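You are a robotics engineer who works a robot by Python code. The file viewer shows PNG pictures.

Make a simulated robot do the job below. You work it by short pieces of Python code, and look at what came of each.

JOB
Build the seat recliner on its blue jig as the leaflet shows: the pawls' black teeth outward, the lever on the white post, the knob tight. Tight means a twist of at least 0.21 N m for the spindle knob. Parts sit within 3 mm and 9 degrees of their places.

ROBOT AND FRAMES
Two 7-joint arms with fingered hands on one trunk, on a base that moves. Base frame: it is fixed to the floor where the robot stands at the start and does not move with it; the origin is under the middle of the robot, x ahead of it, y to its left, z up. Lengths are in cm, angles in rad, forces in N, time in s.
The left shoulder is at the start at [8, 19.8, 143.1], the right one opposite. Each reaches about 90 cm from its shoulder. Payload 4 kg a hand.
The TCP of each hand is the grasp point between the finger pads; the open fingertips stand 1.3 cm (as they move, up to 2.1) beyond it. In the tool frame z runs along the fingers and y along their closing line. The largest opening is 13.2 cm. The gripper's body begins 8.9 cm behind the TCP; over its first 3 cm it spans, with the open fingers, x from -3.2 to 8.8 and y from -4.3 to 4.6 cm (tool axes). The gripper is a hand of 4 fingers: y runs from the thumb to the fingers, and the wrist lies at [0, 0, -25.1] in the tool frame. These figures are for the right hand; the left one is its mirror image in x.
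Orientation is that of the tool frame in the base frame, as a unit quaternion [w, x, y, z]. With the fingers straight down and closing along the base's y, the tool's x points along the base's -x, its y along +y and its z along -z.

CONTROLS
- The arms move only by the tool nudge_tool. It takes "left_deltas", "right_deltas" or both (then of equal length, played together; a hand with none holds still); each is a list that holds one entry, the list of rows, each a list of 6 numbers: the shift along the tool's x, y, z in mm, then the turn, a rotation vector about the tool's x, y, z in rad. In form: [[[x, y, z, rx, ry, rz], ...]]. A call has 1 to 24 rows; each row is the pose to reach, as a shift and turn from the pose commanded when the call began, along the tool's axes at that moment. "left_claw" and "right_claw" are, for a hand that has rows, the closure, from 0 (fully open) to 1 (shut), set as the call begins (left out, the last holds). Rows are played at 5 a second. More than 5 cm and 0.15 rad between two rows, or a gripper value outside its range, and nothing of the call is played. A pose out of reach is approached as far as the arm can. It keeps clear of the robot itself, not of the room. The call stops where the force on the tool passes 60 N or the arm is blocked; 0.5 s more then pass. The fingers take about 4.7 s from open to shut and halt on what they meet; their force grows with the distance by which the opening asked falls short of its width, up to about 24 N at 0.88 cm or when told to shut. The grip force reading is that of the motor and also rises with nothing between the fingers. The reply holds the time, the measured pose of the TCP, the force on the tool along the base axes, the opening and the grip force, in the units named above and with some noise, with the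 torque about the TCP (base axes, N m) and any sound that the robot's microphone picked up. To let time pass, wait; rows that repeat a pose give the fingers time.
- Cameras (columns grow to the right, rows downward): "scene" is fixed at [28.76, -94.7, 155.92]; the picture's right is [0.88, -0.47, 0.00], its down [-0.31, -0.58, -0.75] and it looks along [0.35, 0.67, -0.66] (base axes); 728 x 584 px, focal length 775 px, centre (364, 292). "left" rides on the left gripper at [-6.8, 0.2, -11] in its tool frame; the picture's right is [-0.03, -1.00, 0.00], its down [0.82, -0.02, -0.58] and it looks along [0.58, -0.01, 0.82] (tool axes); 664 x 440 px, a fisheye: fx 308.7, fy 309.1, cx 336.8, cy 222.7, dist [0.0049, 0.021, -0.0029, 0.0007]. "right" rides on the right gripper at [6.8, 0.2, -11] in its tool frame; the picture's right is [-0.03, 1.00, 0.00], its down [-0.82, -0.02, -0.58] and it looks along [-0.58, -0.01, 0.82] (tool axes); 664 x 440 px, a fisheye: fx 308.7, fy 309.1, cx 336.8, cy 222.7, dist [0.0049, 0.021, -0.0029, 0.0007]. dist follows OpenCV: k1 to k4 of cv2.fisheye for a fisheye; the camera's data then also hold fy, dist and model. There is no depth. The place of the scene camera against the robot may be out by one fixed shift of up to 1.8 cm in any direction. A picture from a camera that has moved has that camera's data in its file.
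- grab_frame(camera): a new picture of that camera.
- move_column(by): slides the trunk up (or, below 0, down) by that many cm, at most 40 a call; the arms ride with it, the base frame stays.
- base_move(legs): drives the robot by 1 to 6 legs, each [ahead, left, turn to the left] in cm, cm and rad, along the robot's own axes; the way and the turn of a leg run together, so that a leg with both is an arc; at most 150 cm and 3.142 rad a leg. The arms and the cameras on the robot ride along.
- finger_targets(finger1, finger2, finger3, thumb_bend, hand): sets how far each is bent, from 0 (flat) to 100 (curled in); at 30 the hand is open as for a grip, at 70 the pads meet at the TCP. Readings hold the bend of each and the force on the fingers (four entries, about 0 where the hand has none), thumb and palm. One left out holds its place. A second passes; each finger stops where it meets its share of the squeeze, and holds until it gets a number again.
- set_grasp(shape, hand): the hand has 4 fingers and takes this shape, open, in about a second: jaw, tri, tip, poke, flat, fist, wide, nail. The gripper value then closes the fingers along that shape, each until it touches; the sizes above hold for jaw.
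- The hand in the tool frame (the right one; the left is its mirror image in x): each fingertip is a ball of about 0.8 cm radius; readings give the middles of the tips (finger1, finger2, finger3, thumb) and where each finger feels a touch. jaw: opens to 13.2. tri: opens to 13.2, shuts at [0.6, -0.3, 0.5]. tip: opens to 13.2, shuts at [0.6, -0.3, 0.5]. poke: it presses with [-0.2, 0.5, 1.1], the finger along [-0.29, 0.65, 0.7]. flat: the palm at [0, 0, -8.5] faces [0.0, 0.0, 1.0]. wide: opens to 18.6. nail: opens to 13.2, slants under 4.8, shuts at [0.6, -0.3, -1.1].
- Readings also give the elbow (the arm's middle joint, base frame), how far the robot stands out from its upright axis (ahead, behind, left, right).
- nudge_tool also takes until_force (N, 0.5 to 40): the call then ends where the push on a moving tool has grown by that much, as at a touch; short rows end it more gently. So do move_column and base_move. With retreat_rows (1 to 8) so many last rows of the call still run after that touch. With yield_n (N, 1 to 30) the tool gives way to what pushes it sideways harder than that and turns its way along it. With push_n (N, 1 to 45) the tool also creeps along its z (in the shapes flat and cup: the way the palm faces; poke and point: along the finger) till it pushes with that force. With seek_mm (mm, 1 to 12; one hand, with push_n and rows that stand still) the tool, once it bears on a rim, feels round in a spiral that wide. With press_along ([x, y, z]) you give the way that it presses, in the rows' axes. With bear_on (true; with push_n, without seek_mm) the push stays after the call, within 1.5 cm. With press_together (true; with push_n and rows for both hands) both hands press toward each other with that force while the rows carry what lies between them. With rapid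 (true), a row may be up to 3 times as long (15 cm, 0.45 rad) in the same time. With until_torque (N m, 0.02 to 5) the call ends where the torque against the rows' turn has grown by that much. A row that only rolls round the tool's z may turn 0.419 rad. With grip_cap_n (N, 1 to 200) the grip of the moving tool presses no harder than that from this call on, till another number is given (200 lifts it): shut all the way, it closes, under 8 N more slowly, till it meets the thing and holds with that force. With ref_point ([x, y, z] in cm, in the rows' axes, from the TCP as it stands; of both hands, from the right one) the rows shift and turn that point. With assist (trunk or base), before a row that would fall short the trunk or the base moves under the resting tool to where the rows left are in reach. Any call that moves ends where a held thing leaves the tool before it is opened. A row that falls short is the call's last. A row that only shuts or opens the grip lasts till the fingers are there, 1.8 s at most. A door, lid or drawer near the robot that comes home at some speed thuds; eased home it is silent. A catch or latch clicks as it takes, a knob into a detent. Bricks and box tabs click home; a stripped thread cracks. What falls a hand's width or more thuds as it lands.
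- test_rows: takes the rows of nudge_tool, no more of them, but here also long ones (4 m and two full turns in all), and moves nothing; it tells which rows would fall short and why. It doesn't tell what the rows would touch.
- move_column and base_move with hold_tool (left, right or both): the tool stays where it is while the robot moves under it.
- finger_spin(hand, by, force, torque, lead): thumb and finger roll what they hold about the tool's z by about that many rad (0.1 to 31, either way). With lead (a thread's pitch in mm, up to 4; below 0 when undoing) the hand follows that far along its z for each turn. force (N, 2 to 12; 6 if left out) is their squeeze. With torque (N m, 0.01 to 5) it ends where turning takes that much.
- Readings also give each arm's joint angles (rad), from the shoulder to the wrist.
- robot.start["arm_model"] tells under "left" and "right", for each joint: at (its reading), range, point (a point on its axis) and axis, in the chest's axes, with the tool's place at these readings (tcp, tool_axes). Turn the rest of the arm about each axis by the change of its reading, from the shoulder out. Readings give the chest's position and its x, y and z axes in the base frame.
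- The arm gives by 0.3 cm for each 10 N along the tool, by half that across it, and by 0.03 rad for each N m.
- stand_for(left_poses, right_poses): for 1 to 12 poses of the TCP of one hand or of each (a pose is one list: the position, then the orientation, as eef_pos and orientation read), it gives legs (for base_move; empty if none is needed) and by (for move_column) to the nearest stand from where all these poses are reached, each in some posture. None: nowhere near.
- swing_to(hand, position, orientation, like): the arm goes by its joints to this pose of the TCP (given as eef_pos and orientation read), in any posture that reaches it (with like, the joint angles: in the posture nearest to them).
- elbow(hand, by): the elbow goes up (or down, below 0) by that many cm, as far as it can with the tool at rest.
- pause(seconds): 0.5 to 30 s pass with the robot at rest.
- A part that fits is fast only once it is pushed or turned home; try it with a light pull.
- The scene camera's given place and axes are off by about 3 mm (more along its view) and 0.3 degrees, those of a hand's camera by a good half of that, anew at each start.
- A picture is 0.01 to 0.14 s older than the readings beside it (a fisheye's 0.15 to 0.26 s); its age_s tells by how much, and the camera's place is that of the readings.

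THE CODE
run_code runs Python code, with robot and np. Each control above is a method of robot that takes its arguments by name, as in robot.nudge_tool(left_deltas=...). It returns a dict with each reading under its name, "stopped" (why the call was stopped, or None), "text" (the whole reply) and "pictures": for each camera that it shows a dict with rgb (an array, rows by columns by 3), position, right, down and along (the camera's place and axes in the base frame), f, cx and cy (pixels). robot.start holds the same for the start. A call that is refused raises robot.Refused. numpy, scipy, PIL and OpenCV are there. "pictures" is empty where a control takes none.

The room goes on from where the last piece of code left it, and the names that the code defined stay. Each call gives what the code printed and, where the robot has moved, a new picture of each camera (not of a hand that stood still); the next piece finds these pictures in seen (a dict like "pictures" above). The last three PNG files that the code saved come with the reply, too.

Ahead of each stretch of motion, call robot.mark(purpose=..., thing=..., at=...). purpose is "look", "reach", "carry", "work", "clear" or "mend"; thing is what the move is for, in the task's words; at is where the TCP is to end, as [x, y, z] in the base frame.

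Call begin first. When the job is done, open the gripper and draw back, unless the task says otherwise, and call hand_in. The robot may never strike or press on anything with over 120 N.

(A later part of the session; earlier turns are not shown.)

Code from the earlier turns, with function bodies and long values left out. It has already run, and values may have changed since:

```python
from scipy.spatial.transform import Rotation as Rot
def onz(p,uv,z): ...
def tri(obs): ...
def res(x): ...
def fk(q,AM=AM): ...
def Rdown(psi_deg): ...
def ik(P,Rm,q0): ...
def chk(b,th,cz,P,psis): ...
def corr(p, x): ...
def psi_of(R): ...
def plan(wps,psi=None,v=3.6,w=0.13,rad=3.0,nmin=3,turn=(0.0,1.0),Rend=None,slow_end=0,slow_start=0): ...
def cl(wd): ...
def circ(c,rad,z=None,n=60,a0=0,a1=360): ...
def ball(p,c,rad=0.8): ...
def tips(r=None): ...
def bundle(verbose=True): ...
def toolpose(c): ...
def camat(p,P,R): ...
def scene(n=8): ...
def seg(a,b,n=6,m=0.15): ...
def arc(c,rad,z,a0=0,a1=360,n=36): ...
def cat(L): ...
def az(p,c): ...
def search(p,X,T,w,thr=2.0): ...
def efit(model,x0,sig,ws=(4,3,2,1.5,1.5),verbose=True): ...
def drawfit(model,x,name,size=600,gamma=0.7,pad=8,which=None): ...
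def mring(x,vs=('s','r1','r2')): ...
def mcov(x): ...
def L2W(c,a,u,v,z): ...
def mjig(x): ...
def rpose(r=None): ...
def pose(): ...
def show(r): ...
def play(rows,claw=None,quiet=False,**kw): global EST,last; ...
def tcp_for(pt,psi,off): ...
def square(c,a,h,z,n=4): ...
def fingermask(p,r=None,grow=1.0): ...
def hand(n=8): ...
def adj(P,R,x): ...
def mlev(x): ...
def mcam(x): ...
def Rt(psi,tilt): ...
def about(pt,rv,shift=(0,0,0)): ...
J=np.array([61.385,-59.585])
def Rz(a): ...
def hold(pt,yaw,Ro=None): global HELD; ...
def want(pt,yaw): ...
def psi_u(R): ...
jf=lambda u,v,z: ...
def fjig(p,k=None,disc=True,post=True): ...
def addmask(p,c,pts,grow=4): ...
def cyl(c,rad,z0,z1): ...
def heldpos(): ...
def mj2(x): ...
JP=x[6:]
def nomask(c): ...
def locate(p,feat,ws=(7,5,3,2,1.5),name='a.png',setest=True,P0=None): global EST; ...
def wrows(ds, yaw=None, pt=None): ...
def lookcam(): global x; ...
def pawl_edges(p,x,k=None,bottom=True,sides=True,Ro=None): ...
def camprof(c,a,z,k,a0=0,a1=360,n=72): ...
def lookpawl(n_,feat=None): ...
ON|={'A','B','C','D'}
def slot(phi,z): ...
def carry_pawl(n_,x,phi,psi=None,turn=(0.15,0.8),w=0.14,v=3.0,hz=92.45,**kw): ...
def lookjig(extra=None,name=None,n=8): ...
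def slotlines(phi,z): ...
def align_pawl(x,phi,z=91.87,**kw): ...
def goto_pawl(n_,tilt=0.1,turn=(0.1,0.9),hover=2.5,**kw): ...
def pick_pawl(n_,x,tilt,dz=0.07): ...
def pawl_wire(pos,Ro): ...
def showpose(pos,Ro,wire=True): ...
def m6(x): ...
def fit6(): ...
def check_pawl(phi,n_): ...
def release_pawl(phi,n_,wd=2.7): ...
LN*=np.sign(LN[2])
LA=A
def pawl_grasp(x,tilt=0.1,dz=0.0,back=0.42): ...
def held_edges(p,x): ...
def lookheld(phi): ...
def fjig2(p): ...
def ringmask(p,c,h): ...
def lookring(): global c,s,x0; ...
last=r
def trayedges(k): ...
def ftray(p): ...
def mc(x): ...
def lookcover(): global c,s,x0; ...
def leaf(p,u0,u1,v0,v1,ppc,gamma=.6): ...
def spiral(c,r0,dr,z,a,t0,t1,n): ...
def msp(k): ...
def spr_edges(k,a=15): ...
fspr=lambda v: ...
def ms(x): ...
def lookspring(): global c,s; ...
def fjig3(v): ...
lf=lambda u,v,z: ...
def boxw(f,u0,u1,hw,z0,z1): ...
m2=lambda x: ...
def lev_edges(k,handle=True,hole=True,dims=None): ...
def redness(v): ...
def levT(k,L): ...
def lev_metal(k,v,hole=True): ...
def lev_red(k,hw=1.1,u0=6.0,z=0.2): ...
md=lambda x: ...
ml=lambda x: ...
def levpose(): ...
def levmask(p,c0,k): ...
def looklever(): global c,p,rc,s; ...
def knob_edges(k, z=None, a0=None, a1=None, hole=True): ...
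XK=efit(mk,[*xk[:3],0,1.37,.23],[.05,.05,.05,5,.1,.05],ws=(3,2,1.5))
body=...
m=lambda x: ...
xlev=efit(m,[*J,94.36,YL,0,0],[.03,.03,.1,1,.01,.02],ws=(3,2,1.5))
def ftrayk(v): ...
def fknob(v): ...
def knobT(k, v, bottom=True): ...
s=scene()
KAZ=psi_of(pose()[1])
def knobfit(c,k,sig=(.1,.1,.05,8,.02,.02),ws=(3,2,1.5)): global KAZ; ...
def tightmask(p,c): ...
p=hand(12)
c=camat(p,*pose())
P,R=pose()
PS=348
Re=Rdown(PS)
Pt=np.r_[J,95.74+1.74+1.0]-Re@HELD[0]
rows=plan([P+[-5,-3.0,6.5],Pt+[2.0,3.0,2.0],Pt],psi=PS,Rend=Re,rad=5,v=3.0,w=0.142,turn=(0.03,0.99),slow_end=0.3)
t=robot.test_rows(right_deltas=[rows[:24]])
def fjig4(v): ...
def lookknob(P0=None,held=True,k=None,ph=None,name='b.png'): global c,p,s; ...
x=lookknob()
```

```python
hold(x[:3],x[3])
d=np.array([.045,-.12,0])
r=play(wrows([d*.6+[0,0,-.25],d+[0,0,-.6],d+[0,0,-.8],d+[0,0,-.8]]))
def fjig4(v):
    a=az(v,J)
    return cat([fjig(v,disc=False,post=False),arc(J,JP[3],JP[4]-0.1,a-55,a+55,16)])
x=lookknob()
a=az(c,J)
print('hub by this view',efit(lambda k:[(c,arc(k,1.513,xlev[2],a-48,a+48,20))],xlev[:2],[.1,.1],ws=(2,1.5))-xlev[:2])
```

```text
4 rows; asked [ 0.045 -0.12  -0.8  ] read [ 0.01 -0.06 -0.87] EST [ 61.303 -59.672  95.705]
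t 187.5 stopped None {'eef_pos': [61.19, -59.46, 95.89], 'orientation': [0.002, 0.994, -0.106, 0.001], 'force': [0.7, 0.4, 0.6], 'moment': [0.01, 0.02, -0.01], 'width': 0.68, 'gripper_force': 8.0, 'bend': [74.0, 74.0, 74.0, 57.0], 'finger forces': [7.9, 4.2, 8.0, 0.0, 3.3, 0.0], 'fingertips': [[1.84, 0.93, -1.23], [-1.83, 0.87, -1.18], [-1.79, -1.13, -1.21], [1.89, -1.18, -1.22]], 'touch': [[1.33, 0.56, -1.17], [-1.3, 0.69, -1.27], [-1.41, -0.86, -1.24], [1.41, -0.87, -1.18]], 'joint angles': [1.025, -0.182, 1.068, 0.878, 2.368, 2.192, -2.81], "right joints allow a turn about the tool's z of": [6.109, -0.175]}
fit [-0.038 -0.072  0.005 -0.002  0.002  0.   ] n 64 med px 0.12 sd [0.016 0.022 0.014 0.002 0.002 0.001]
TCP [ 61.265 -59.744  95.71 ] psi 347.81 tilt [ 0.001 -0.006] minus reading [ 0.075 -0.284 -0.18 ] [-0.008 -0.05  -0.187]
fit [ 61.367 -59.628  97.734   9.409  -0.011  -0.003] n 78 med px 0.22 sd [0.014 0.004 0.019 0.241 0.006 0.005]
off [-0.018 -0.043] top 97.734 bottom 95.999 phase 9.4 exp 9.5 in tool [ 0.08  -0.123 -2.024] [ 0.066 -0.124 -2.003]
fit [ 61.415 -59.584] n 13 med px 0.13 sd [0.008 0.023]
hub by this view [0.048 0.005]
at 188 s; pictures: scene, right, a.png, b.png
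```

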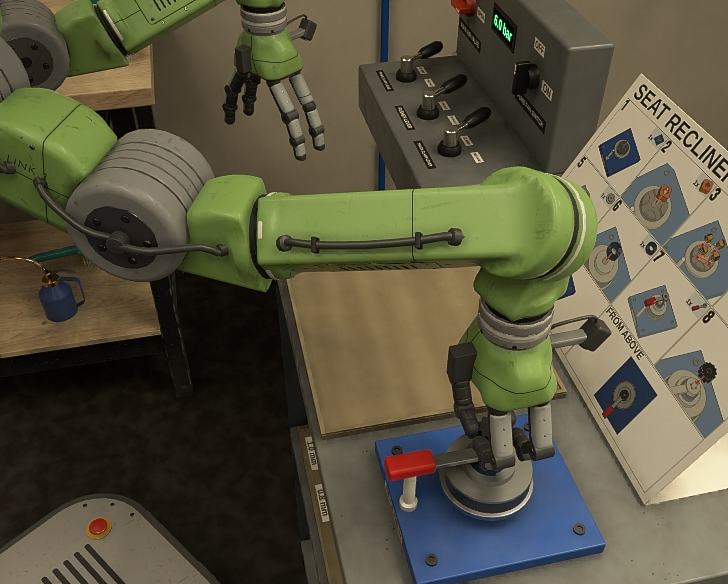

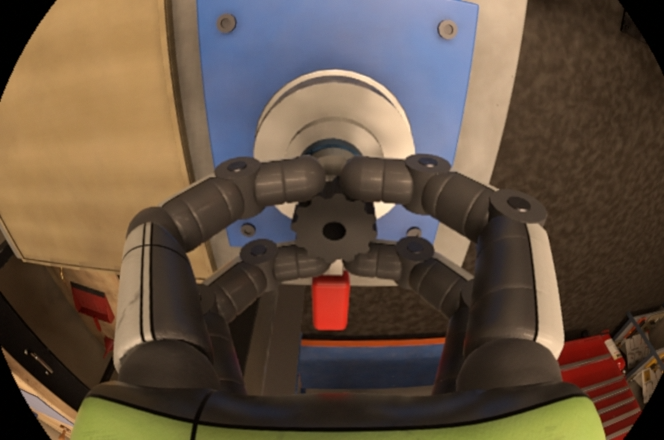

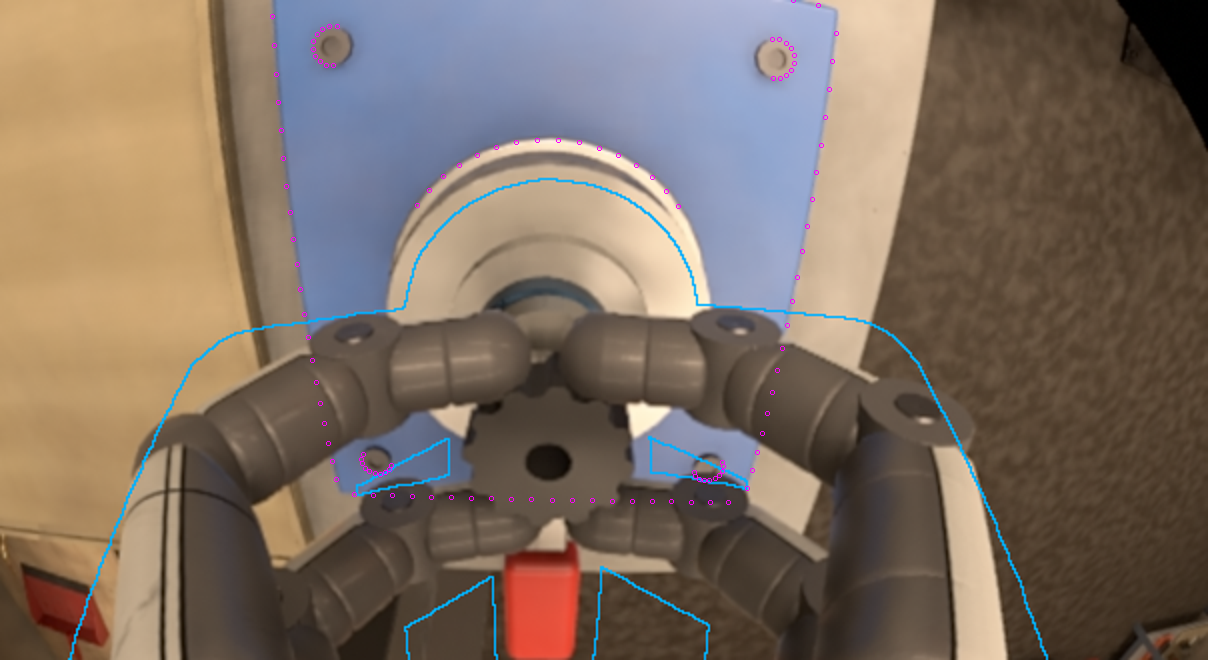

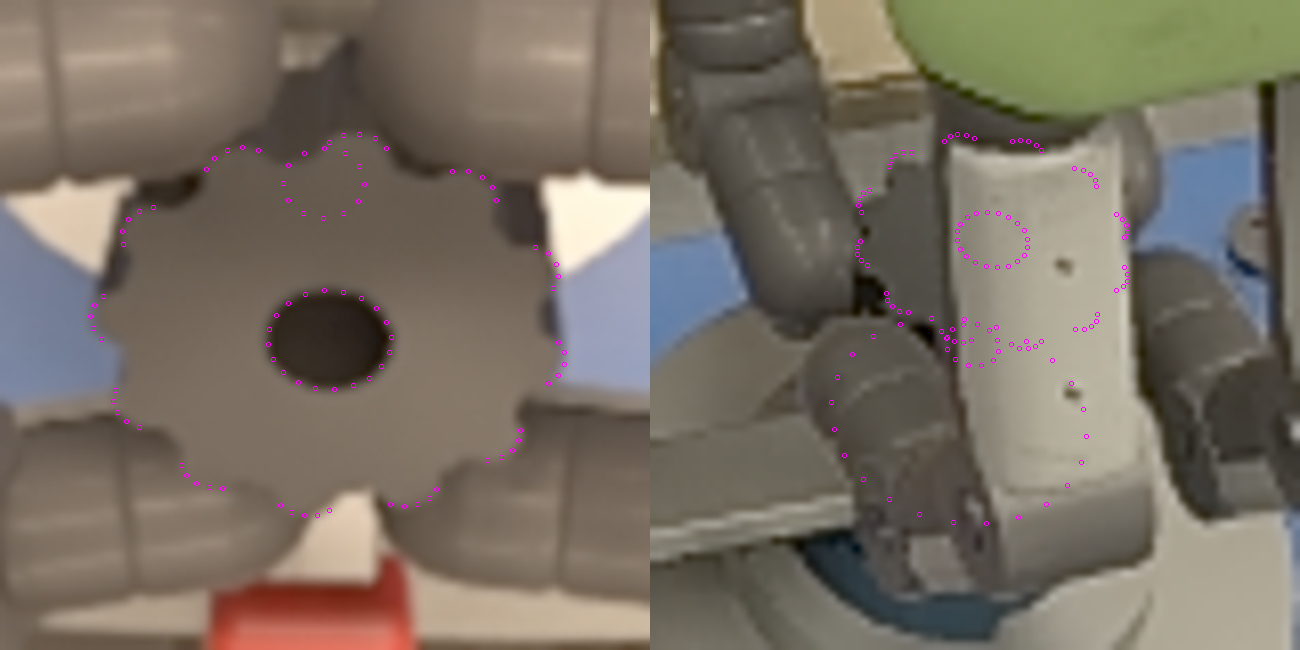

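```python
HELD=(np.array([.045,-.123,-1.97]),HELD[1])
d=np.array([.04,.04,0])
r=play(wrows([d+[0,0,-z] for z in np.arange(.1,1.55,.1)]),until_force=3)
x=lookknob()
```

```text
15 rows; asked [ 0.04  0.04 -1.5 ] read [ 0.08  0.05 -1.04] EST [ 61.345 -59.694  94.67 ]
t 190.5 stopped stopped in row 12 (right hand): the force on the tool changed by as much as was asked; the commanded pose now lies on the row's line, as far along as the tool got {'eef_pos': [61.27, -59.41, 94.85], 'orientation': [0.002, 0.994, -0.106, 0.001], 'force': [2.0, 0.3, -2.4], 'moment': [-0.01, 0.03, 0.01], 'width': 0.56, 'gripper_force': 6.5, 'bend': [74.0, 74.0, 73.0, 58.0], 'finger forces': [8.9, 5.8, 6.9, 0.2, 3.9, 0.1], 'fingertips': [[1.76, 0.9, -1.07], [-1.81, 0.91, -1.12], [-1.78, -1.03, -1.12], [1.9, -1.18, -1.1]], 'touch': [[1.39, 0.56, -1.04], [-1.26, 0.54, -0.99], [-1.46, -0.82, -1.04], [1.39, -0.93, -1.07]], 'joint angles': [1.023, -0.178, 1.04, 0.881, 2.388, 2.161, -2.787], "right joints allow a turn about the tool's z of": [5.934, -0.175], 'stopped in row 12 (right hand)': "the force on the tool changed by as much as was asked; the commanded pose now lies on the row's line, as far along as the tool got"}
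fit [-0.032  0.053 -0.034 -0.004  0.    -0.   ] n 61 med px 0.13 sd [0.015 0.019 0.016 0.002 0.002 0.001]
TCP [ 61.313 -59.641  94.636] psi 347.76 tilt [ 0.001 -0.007] minus reading [ 0.043 -0.231 -0.214] [-0.027 -0.144 -0.261]
fit [ 61.433 -59.562  96.592  10.311   0.004  -0.001] n 78 med px 0.25 sd [0.014 0.004 0.019 0.249 0.006 0.005]
off [0.048 0.023] top 96.592 bottom 94.857 phase 10.3 exp 9.4 in tool [ 0.105 -0.091 -1.956] [ 0.045 -0.123 -1.97 ]
at 190 s; pictures: scene, right, a.png, b.png
```

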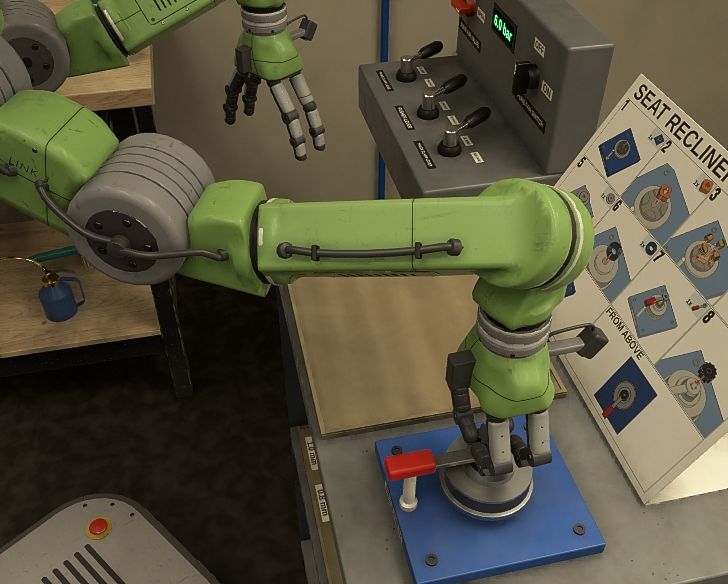

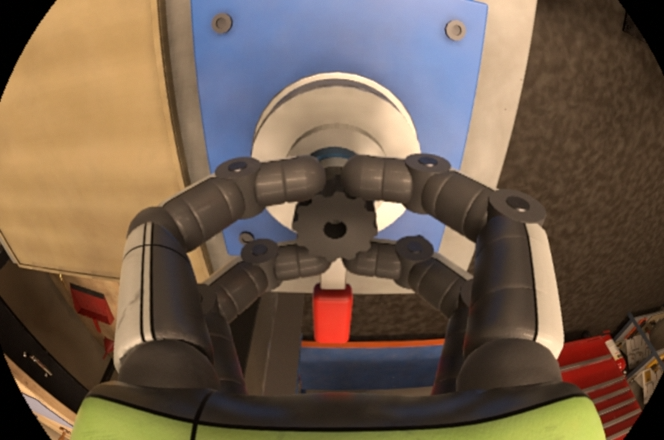

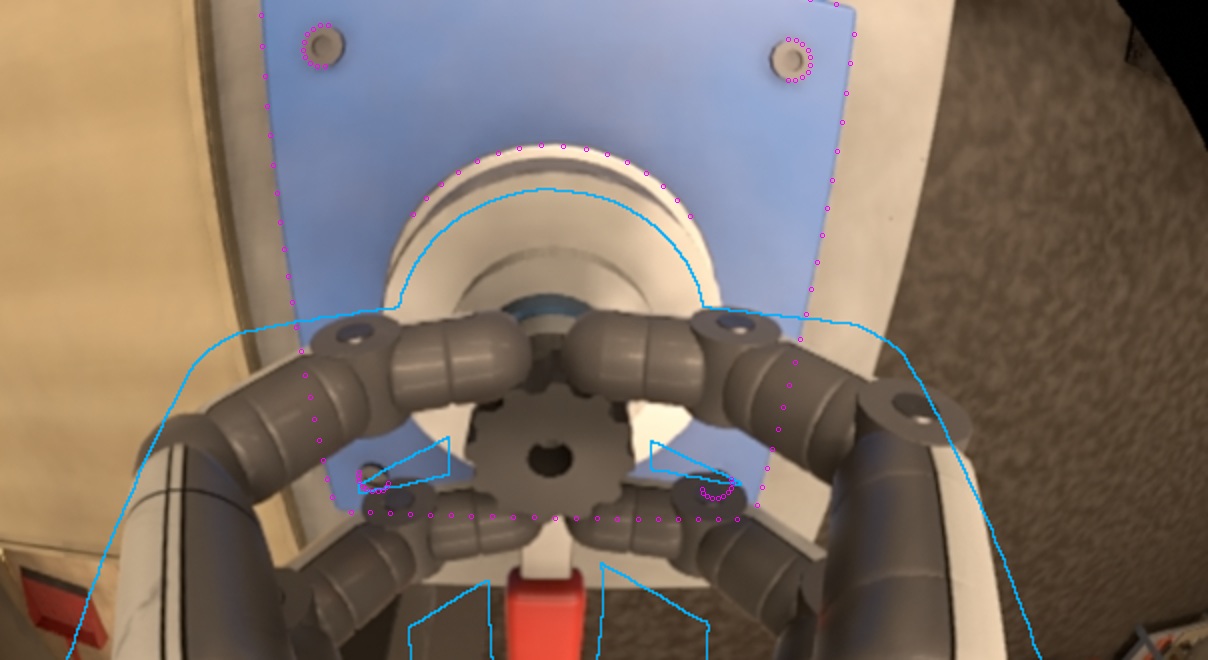

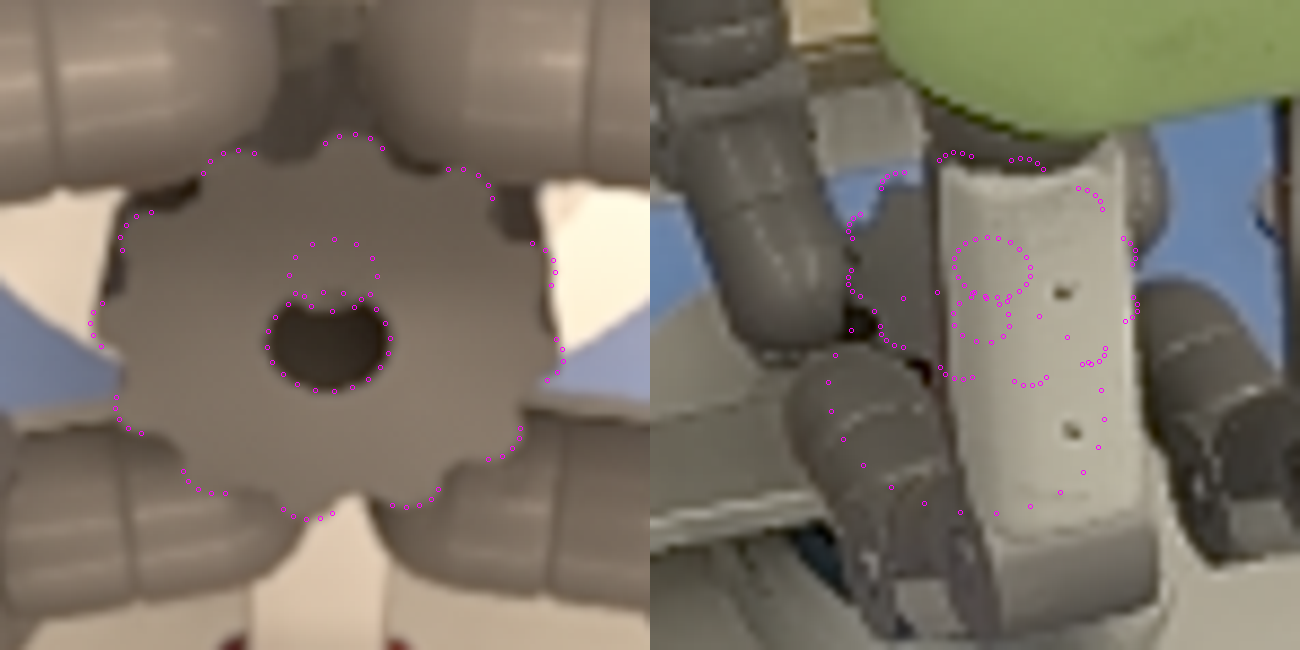

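```python
def roll(total,w=0.38,dz=0.):
    n=int(np.ceil(abs(total)/w+2.2));ta=min(2.2,n/2);t=np.arange(1,n+1.)
    u=np.where(t<ta,t*t/(2*ta),np.where(t>n-ta,n-ta-(n-t)**2/(2*ta),t-ta/2))/(n-ta)
    return [[0,0,float(dz*10*a),0,0,float(total*a)] for a in u]
xk0=x.copy()
hold(x[:3],x[3]);HELD=(np.array([.08,-.1,-1.92]),HELD[1])
rows=roll(np.radians(330),0.33);rows.append(rows[-1])
t=robot.test_rows(right_deltas=[rows]);print(len(rows),t['text'])
robot.mark(purpose='work',thing='knob',at=[*J,94.5])
try:
    r=play(rows,push_n=2,until_torque=0.15,ref_point=[.08,-.1,0])
    print(r['text'][-600:])
    x=lookknob()
except robot.Refused as e: print('refused',e)
```

```text
21 every row is in reach
right fingertips at the last pose, as now bent (base frame): [[63.2, -59.7, 96.2], [59.8, -60.8, 96.2], [59.2, -59.0, 96.2], [62.6, -57.7, 96.2]]
21 rows; asked [0. 0. 0.] read [ 0.   -0.06 -0.12] EST [ 61.313 -59.701  94.516]
t 194.9 stopped None {'eef_pos': [61.27, -59.47, 94.73], 'orientation': [0.004, 0.988, 0.153, 0.001], 'force': [2.8, 2.2, 1.6], 'moment': [0.02, 0.09, 0.03], 'width': 0.51, 'gripper_force': 8.1, 'bend': [75.0, 75.0, 74.0, 58.0], 'finger forces': [13.7, 7.7, 12.3, 0.0, 9.3, 0.0], 'fingertips': [[1.8, 0.81, -1.09], [-1.74, 0.81, -0.99], [-1.79, -0.91, -1.08], [1.79, -1.11, -1.09]], 'touch': [[1.39, 0.59, -1.12], [-1.37, 0.43, -1.09], [-1.43, -0.69, -1.12], [1.36, -0.89, -1.07]], 'joint angles': [1.023, 0.162, 0.265, 1.494, 2.18, 2.47, 2.766], "right joints allow a turn about the tool's z of": [0.175, -5.934]}
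1.09], [-1.74, 0.81, -0.99], [-1.79, -0.91, -1.08], [1.79, -1.11, -1.09]]
right_touch: [[1.39, 0.59, -1.12], [-1.37, 0.43, -1.09], [-1.43, -0.69, -1.12], [1.36, -0.89, -1.07]]
right_joint angles: [1.023, 0.162, 0.265, 1.494, 2.18, 2.47, 2.766]
right_elbow: [37.49, -40.48, 113.32]
right joints allow a turn about the tool's z of: [0.175, -5.934]
trunk travel left (down, up): [-84.2, -0.2]
robot x, y, heading: [13.53, -16.5, 0.347]
stands out: [62.5, 27.5, 28.6, 63.0]
chest position: [13.64, -16.64, 143.26]
chest axes: [[0.9409, 0.3387, -0.0025], [-0.3387, 0.9409, 0.0013], [0.0028, -0.0004, 1.0]]
fit [ 0.026  0.034  0.078  0.008 -0.002  0.023] n 59 med px 0.14 sd [0.012 0.018 0.015 0.002 0.002 0.001]
TCP [ 61.34  -59.667  94.594] psi 18.87 tilt [0.004 0.004] minus reading [ 0.07  -0.197 -0.136] [-0.079 -0.159  0.021]
fit [ 61.371 -59.564  96.559  12.705   0.01    0.002] n 80 med px 0.24 sd [0.013 0.005 0.019 0.223 0.006 0.005]
off [-0.014  0.021] top 96.559 bottom 94.824 phase 12.7 exp 11.4 in tool [ 0.073 -0.092 -1.964] [ 0.08 -0.1  -1.92]
at 195 s; pictures: scene, right, a.png, b.png
```

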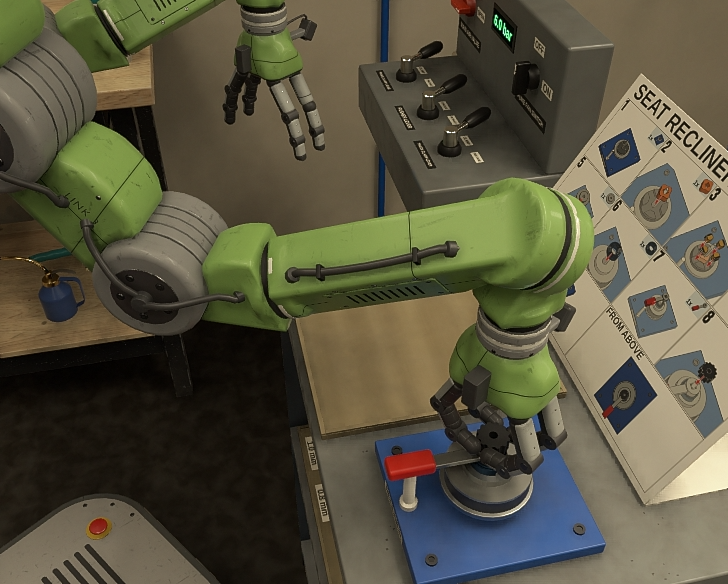

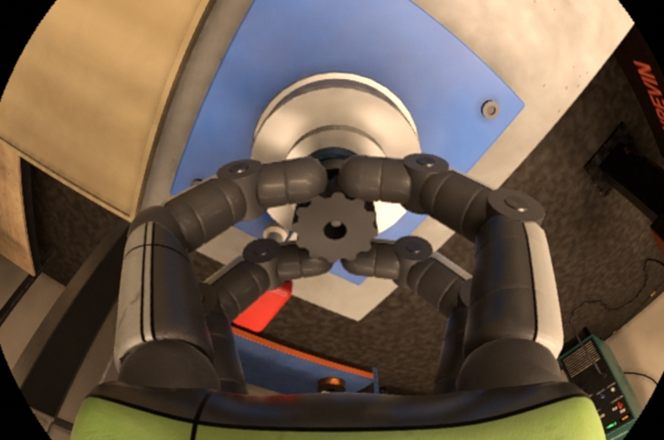

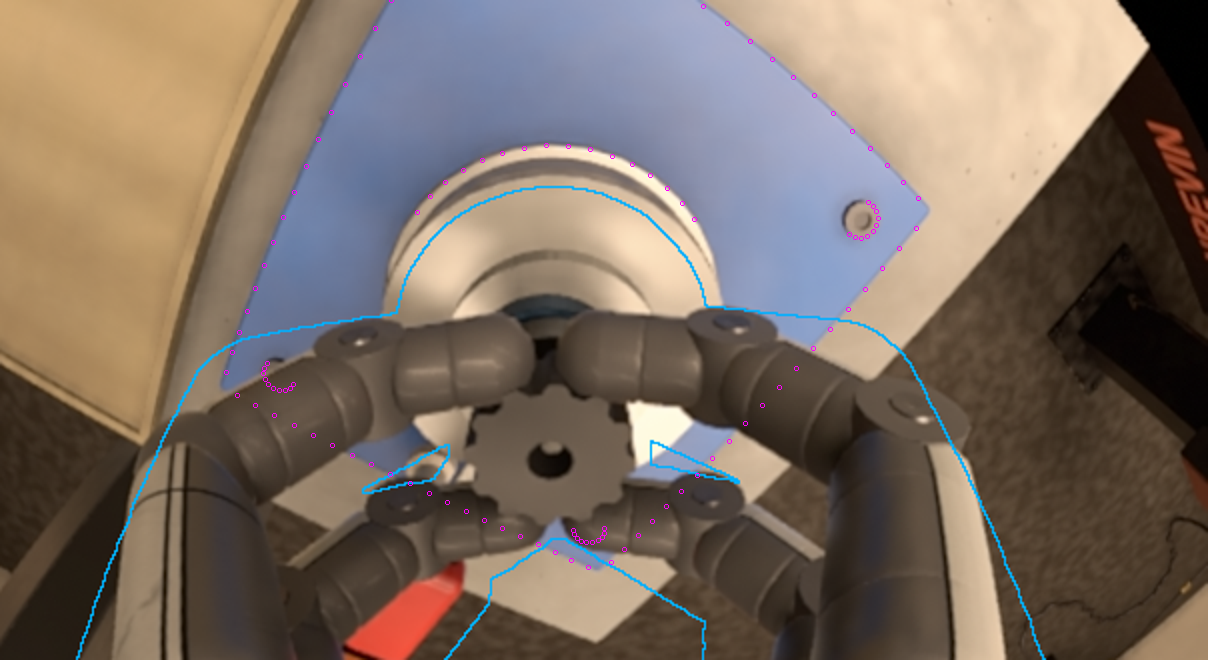

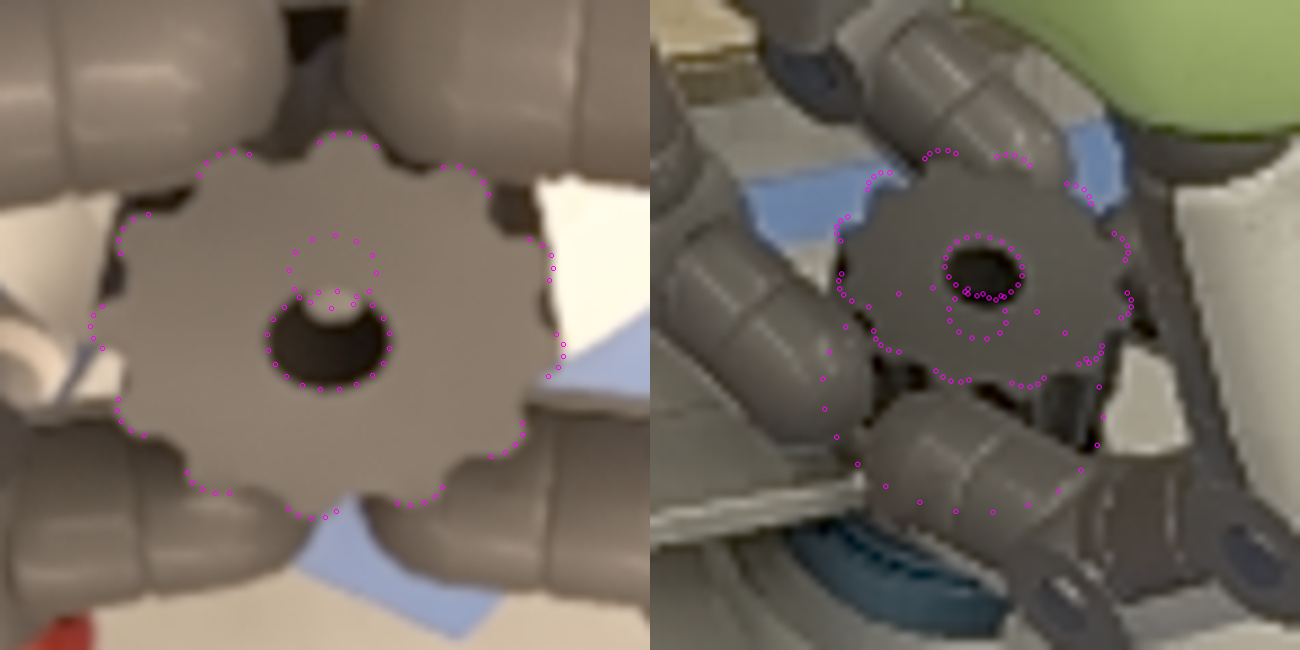

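```python
def knobz(k):
    x=efit(lambda z:[(c,knobT([*(J+z[2:]),z[0],z[1],0,0],c,False)),(c,arc(J+z[2:],.32,95.74,az(c,J)+145,az(c,J)+215,10))],[k[2],k[3],0,0],[.15,5,.05,.05],ws=(2,1.5,1.5),verbose=False)
    xs=efit(lambda z:[(s,arc(J,.41,z[0],n=20))],[x[0]],[.2],ws=(2,1.5),verbose=False)
    print('knob top by tip',x,'by scene (if seen)',xs);return x
knobz(x)
REF=[.06,-.09,0]
back=[[0,0,-1.2,0,0,0],[0,0,-2,0,0,0]]+[[0,0,-2,0,0,q[5]] for q in roll(-np.radians(330),0.41)];back.append(back[-1])
t=robot.test_rows(right_deltas=[back]);print(len(back),t['text'])
r=play([[0]*6],claw=cl(2.1))
assert max(r['right_finger forces'])<1 and r['right_width']>1.5
r=play(back,ref_point=REF)
x=lookknob(held=False,k=np.r_[J,96.44],ph=x[3]);knobz(x)
```

```text
knob top by tip [96.495 12.73  -0.061  0.007] by scene (if seen) [96.397]
20 every row is in reach
right fingertips at the last pose, as now bent (base frame): [[62.8, -60.6, 96.0], [59.3, -59.9, 96.0], [59.7, -58.2, 96.0], [63.2, -58.8, 96.0]]
1 rows; asked [0. 0. 0.] read [-0.01 -0.02  0.07] EST [ 61.34  -59.667  94.594]
t 196.4 stopped None {'left_mean force': [0.18, 0.02, -0.01], 'eef_pos': [61.26, -59.49, 94.8], 'orientation': [0.004, 0.988, 0.155, 0.001], 'force': [0.4, 0.0, 0.9], 'mean force': [1.57, 0.91, 1.3], 'moment': [-0.01, 0.0, 0.03], 'width': 2.27, 'gripper_force': 0.0, 'bend': [69.0, 69.0, 69.0, 53.0], 'finger forces': [0.1, 0.1, 0.1, 0.1, 0.0, 0.0], 'fingertips': [[1.77, 1.89, -1.12], [-1.86, 1.87, -1.1], [-1.8, -1.96, -1.08], [1.8, -1.89, -1.03]], 'joint angles': [1.023, 0.161, 0.265, 1.494, 2.183, 2.464, 2.765], "right joints allow a turn about the tool's z of": [0.175, -5.934]}
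20 rows; asked [-0.001 -0.001  0.2  ] read [-0.14  0.17  0.19] EST [ 61.339 -59.668  94.794]
t 200.6 stopped None {'eef_pos': [61.12, -59.32, 94.99], 'orientation': [-0.001, 0.994, -0.105, 0.0], 'force': [0.0, 1.0, -0.9], 'moment': [0.04, 0.01, 0.03], 'width': 2.22, 'gripper_force': 0.1, 'bend': [70.0, 70.0, 69.0, 54.0], 'finger forces': [0.0, 0.0, 0.0, 0.0, 0.0, 0.1], 'fingertips': [[1.79, 1.81, -1.13], [-1.86, 1.87, -1.1], [-1.8, -1.96, -1.08], [1.8, -1.89, -1.03]], 'joint angles': [1.028, -0.162, 1.002, 0.913, 2.382, 2.178, -2.803], "right joints allow a turn about the tool's z of": [5.934, -0.175]}
fit [-0.077  0.013 -0.18  -0.003  0.001 -0.028] n 62 med px 0.09 sd [0.016 0.019 0.018 0.002 0.003 0.001]
TCP [ 61.262 -59.655  94.614] psi 346.23 tilt [ 0.003 -0.002] minus reading [ 0.142 -0.335 -0.376] [ 0.027 -0.093 -0.132]
fit [ 61.422 -59.564  96.448   9.989   0.008   0.001] n 79 med px 0.24 sd [0.013 0.005 0.019 0.238 0.006 0.006]
off [0.037 0.021] top 96.448 bottom 94.713 phase 10.0 exp 12.7 in tool [ 0.14  -0.124 -1.833] [ 0.08 -0.1  -1.92]
knob top by tip [96.426 10.132  0.02   0.028] by scene (if seen) [96.428]
at 201 s; pictures: scene, right, a.png, b.png
```

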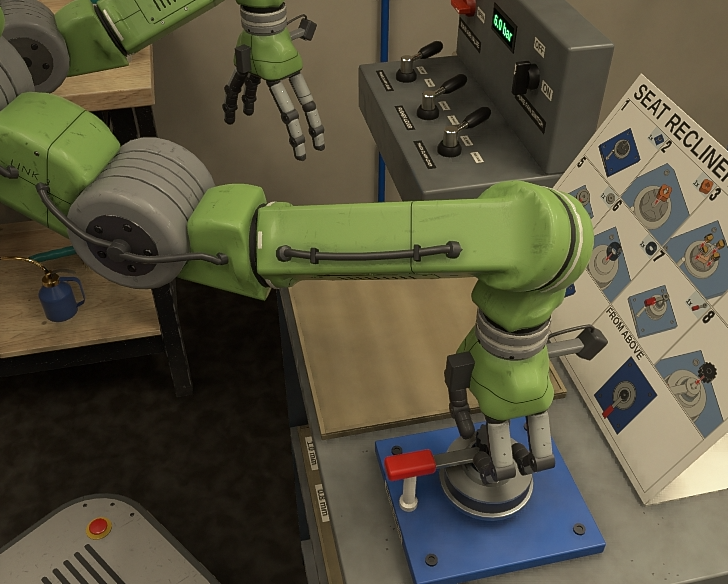

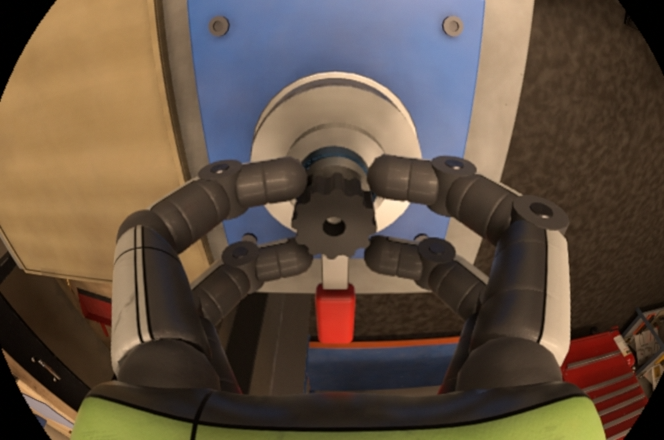

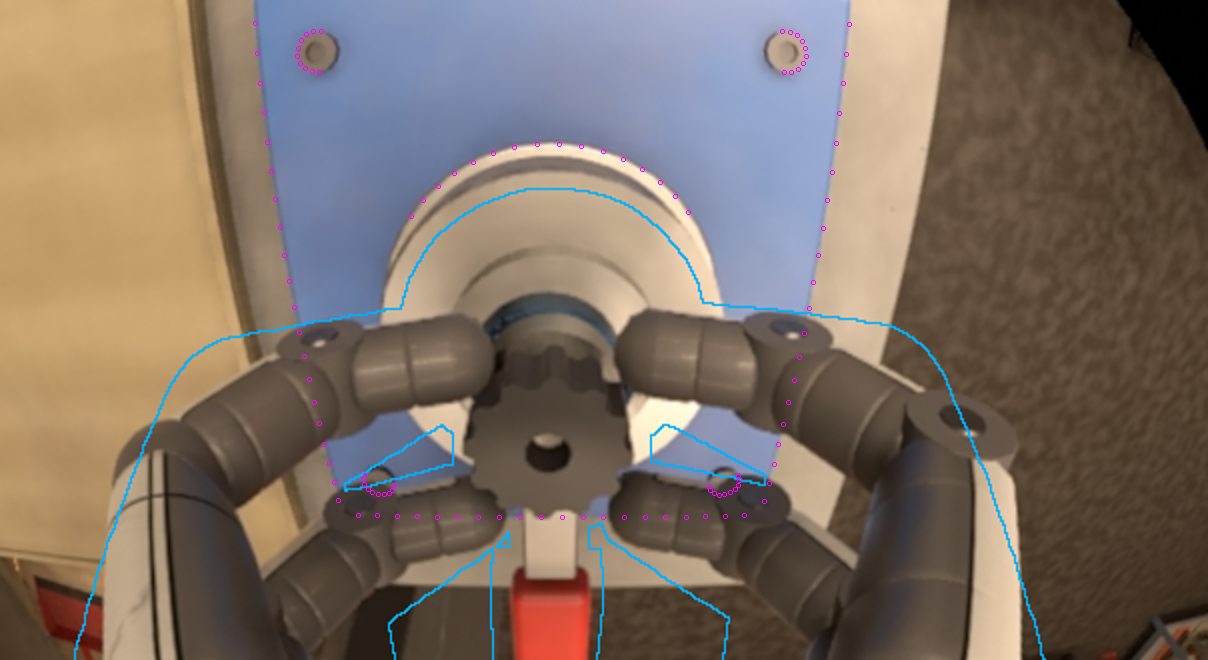

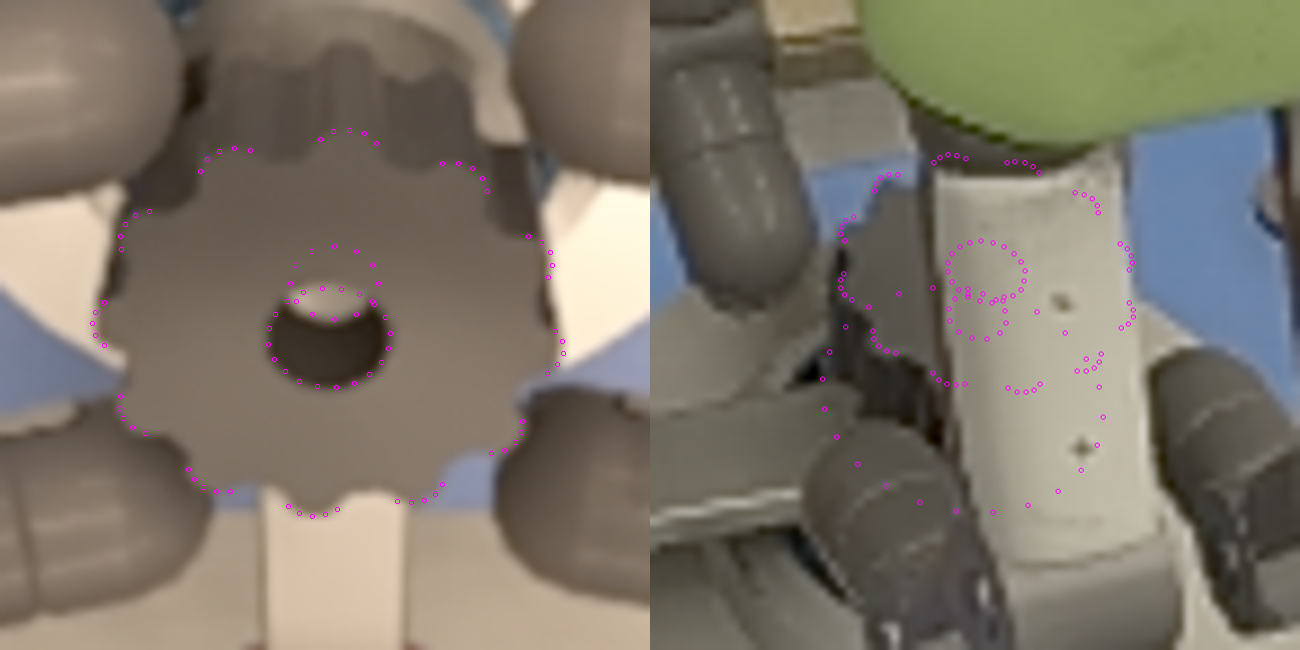

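```python
def stroke(deg=330,w=0.33,tq=0.15,cap=None,ref=None):
    kw={} if cap is None else dict(grip_cap_n=cap)
    r=play([[0]*6],claw=1,**kw)
    f=r['right_finger forces'];assert min(f[0],f[1],f[2],f[4])>0.5
    rows=roll(np.radians(deg),w);rows.append(rows[-1])
    return play(rows,push_n=2,until_torque=tq,ref_point=REF if ref is None else ref)
r=stroke(ref=[.1,-.11,0])
x=lookknob(held=False,k=np.r_[J,96.31],ph=(psi_of(pose()[1])-6)%30);knobz(x)
```

```text
1 rows; asked [0. 0. 0.] read [-0.01 -0.07 -0.15] EST [ 61.262 -59.655  94.614]
t 202.1 stopped None {'left_mean force': [-0.15, 0.04, -0.17], 'eef_pos': [61.11, -59.39, 94.84], 'orientation': [-0.001, 0.994, -0.106, 0.0], 'force': [1.0, 0.0, -0.3], 'mean force': [0.11, 0.21, 0.33], 'moment': [0.02, 0.0, -0.02], 'width': 0.84, 'gripper_force': 5.7, 'bend': [73.0, 75.0, 73.0, 55.0], 'finger forces': [4.9, 3.4, 4.4, 0.0, 3.6, 0.0], 'fingertips': [[1.79, 1.13, -1.13], [-1.78, 0.81, -1.2], [-1.78, -1.11, -1.12], [1.76, -1.47, -1.07]], 'touch': [[1.31, 0.71, -0.97], [-1.27, 0.42, -0.92], [-1.29, -0.84, -1.14], [1.29, -1.14, -0.99]], 'joint angles': [1.026, -0.159, 1.0, 0.911, 2.382, 2.178, -2.801], "right joints allow a turn about the tool's z of": [5.934, -0.175]}
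21 rows; asked [0. 0. 0.] read [ 0.19 -0.13 -0.21] EST [ 61.452 -59.785  94.404]
t 206.8 stopped None {'eef_pos': [61.3, -59.52, 94.63], 'orientation': [0.001, 0.988, 0.156, -0.001], 'force': [2.0, -0.6, 1.5], 'moment': [0.0, 0.05, 0.0], 'width': 0.78, 'gripper_force': 7.6, 'bend': [74.0, 75.0, 74.0, 55.0], 'finger forces': [8.2, 3.6, 6.2, 0.0, 3.9, 0.0], 'fingertips': [[1.79, 0.98, -1.16], [-1.8, 0.69, -1.14], [-1.76, -0.94, -1.19], [1.85, -1.47, -1.17]], 'touch': [[1.38, 0.68, -1.19], [-1.25, 0.56, -1.21], [-1.33, -0.68, -1.17], [1.35, -1.04, -1.22]], 'joint angles': [1.025, 0.176, 0.246, 1.496, 2.178, 2.471, 2.759], "right joints allow a turn about the tool's z of": [0.175, -5.934]}
fit [-0.164  0.05   0.034  0.005 -0.005 -0.001] n 58 med px 0.18 sd [0.012 0.018 0.016 0.002 0.002 0.001]
TCP [ 61.288 -59.735  94.439] psi 17.82 tilt [0.006 0.003] minus reading [-0.012 -0.215 -0.191] [-0.137 -0.026 -0.104]
fit [ 61.334 -59.573  96.387  16.422  -0.      0.016] n 79 med px 0.22 sd [0.014 0.005 0.021 0.213 0.006 0.006]
off [-0.051  0.012] top 96.387 bottom 94.652 phase 16.4 exp 11.9 in tool [ 0.105 -0.143 -1.948] [ 0.08 -0.1  -1.92]
knob top by tip [96.365 16.404 -0.071  0.006] by scene (if seen) [96.299]
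at 207 s; pictures: scene, right, a.png, b.png
```

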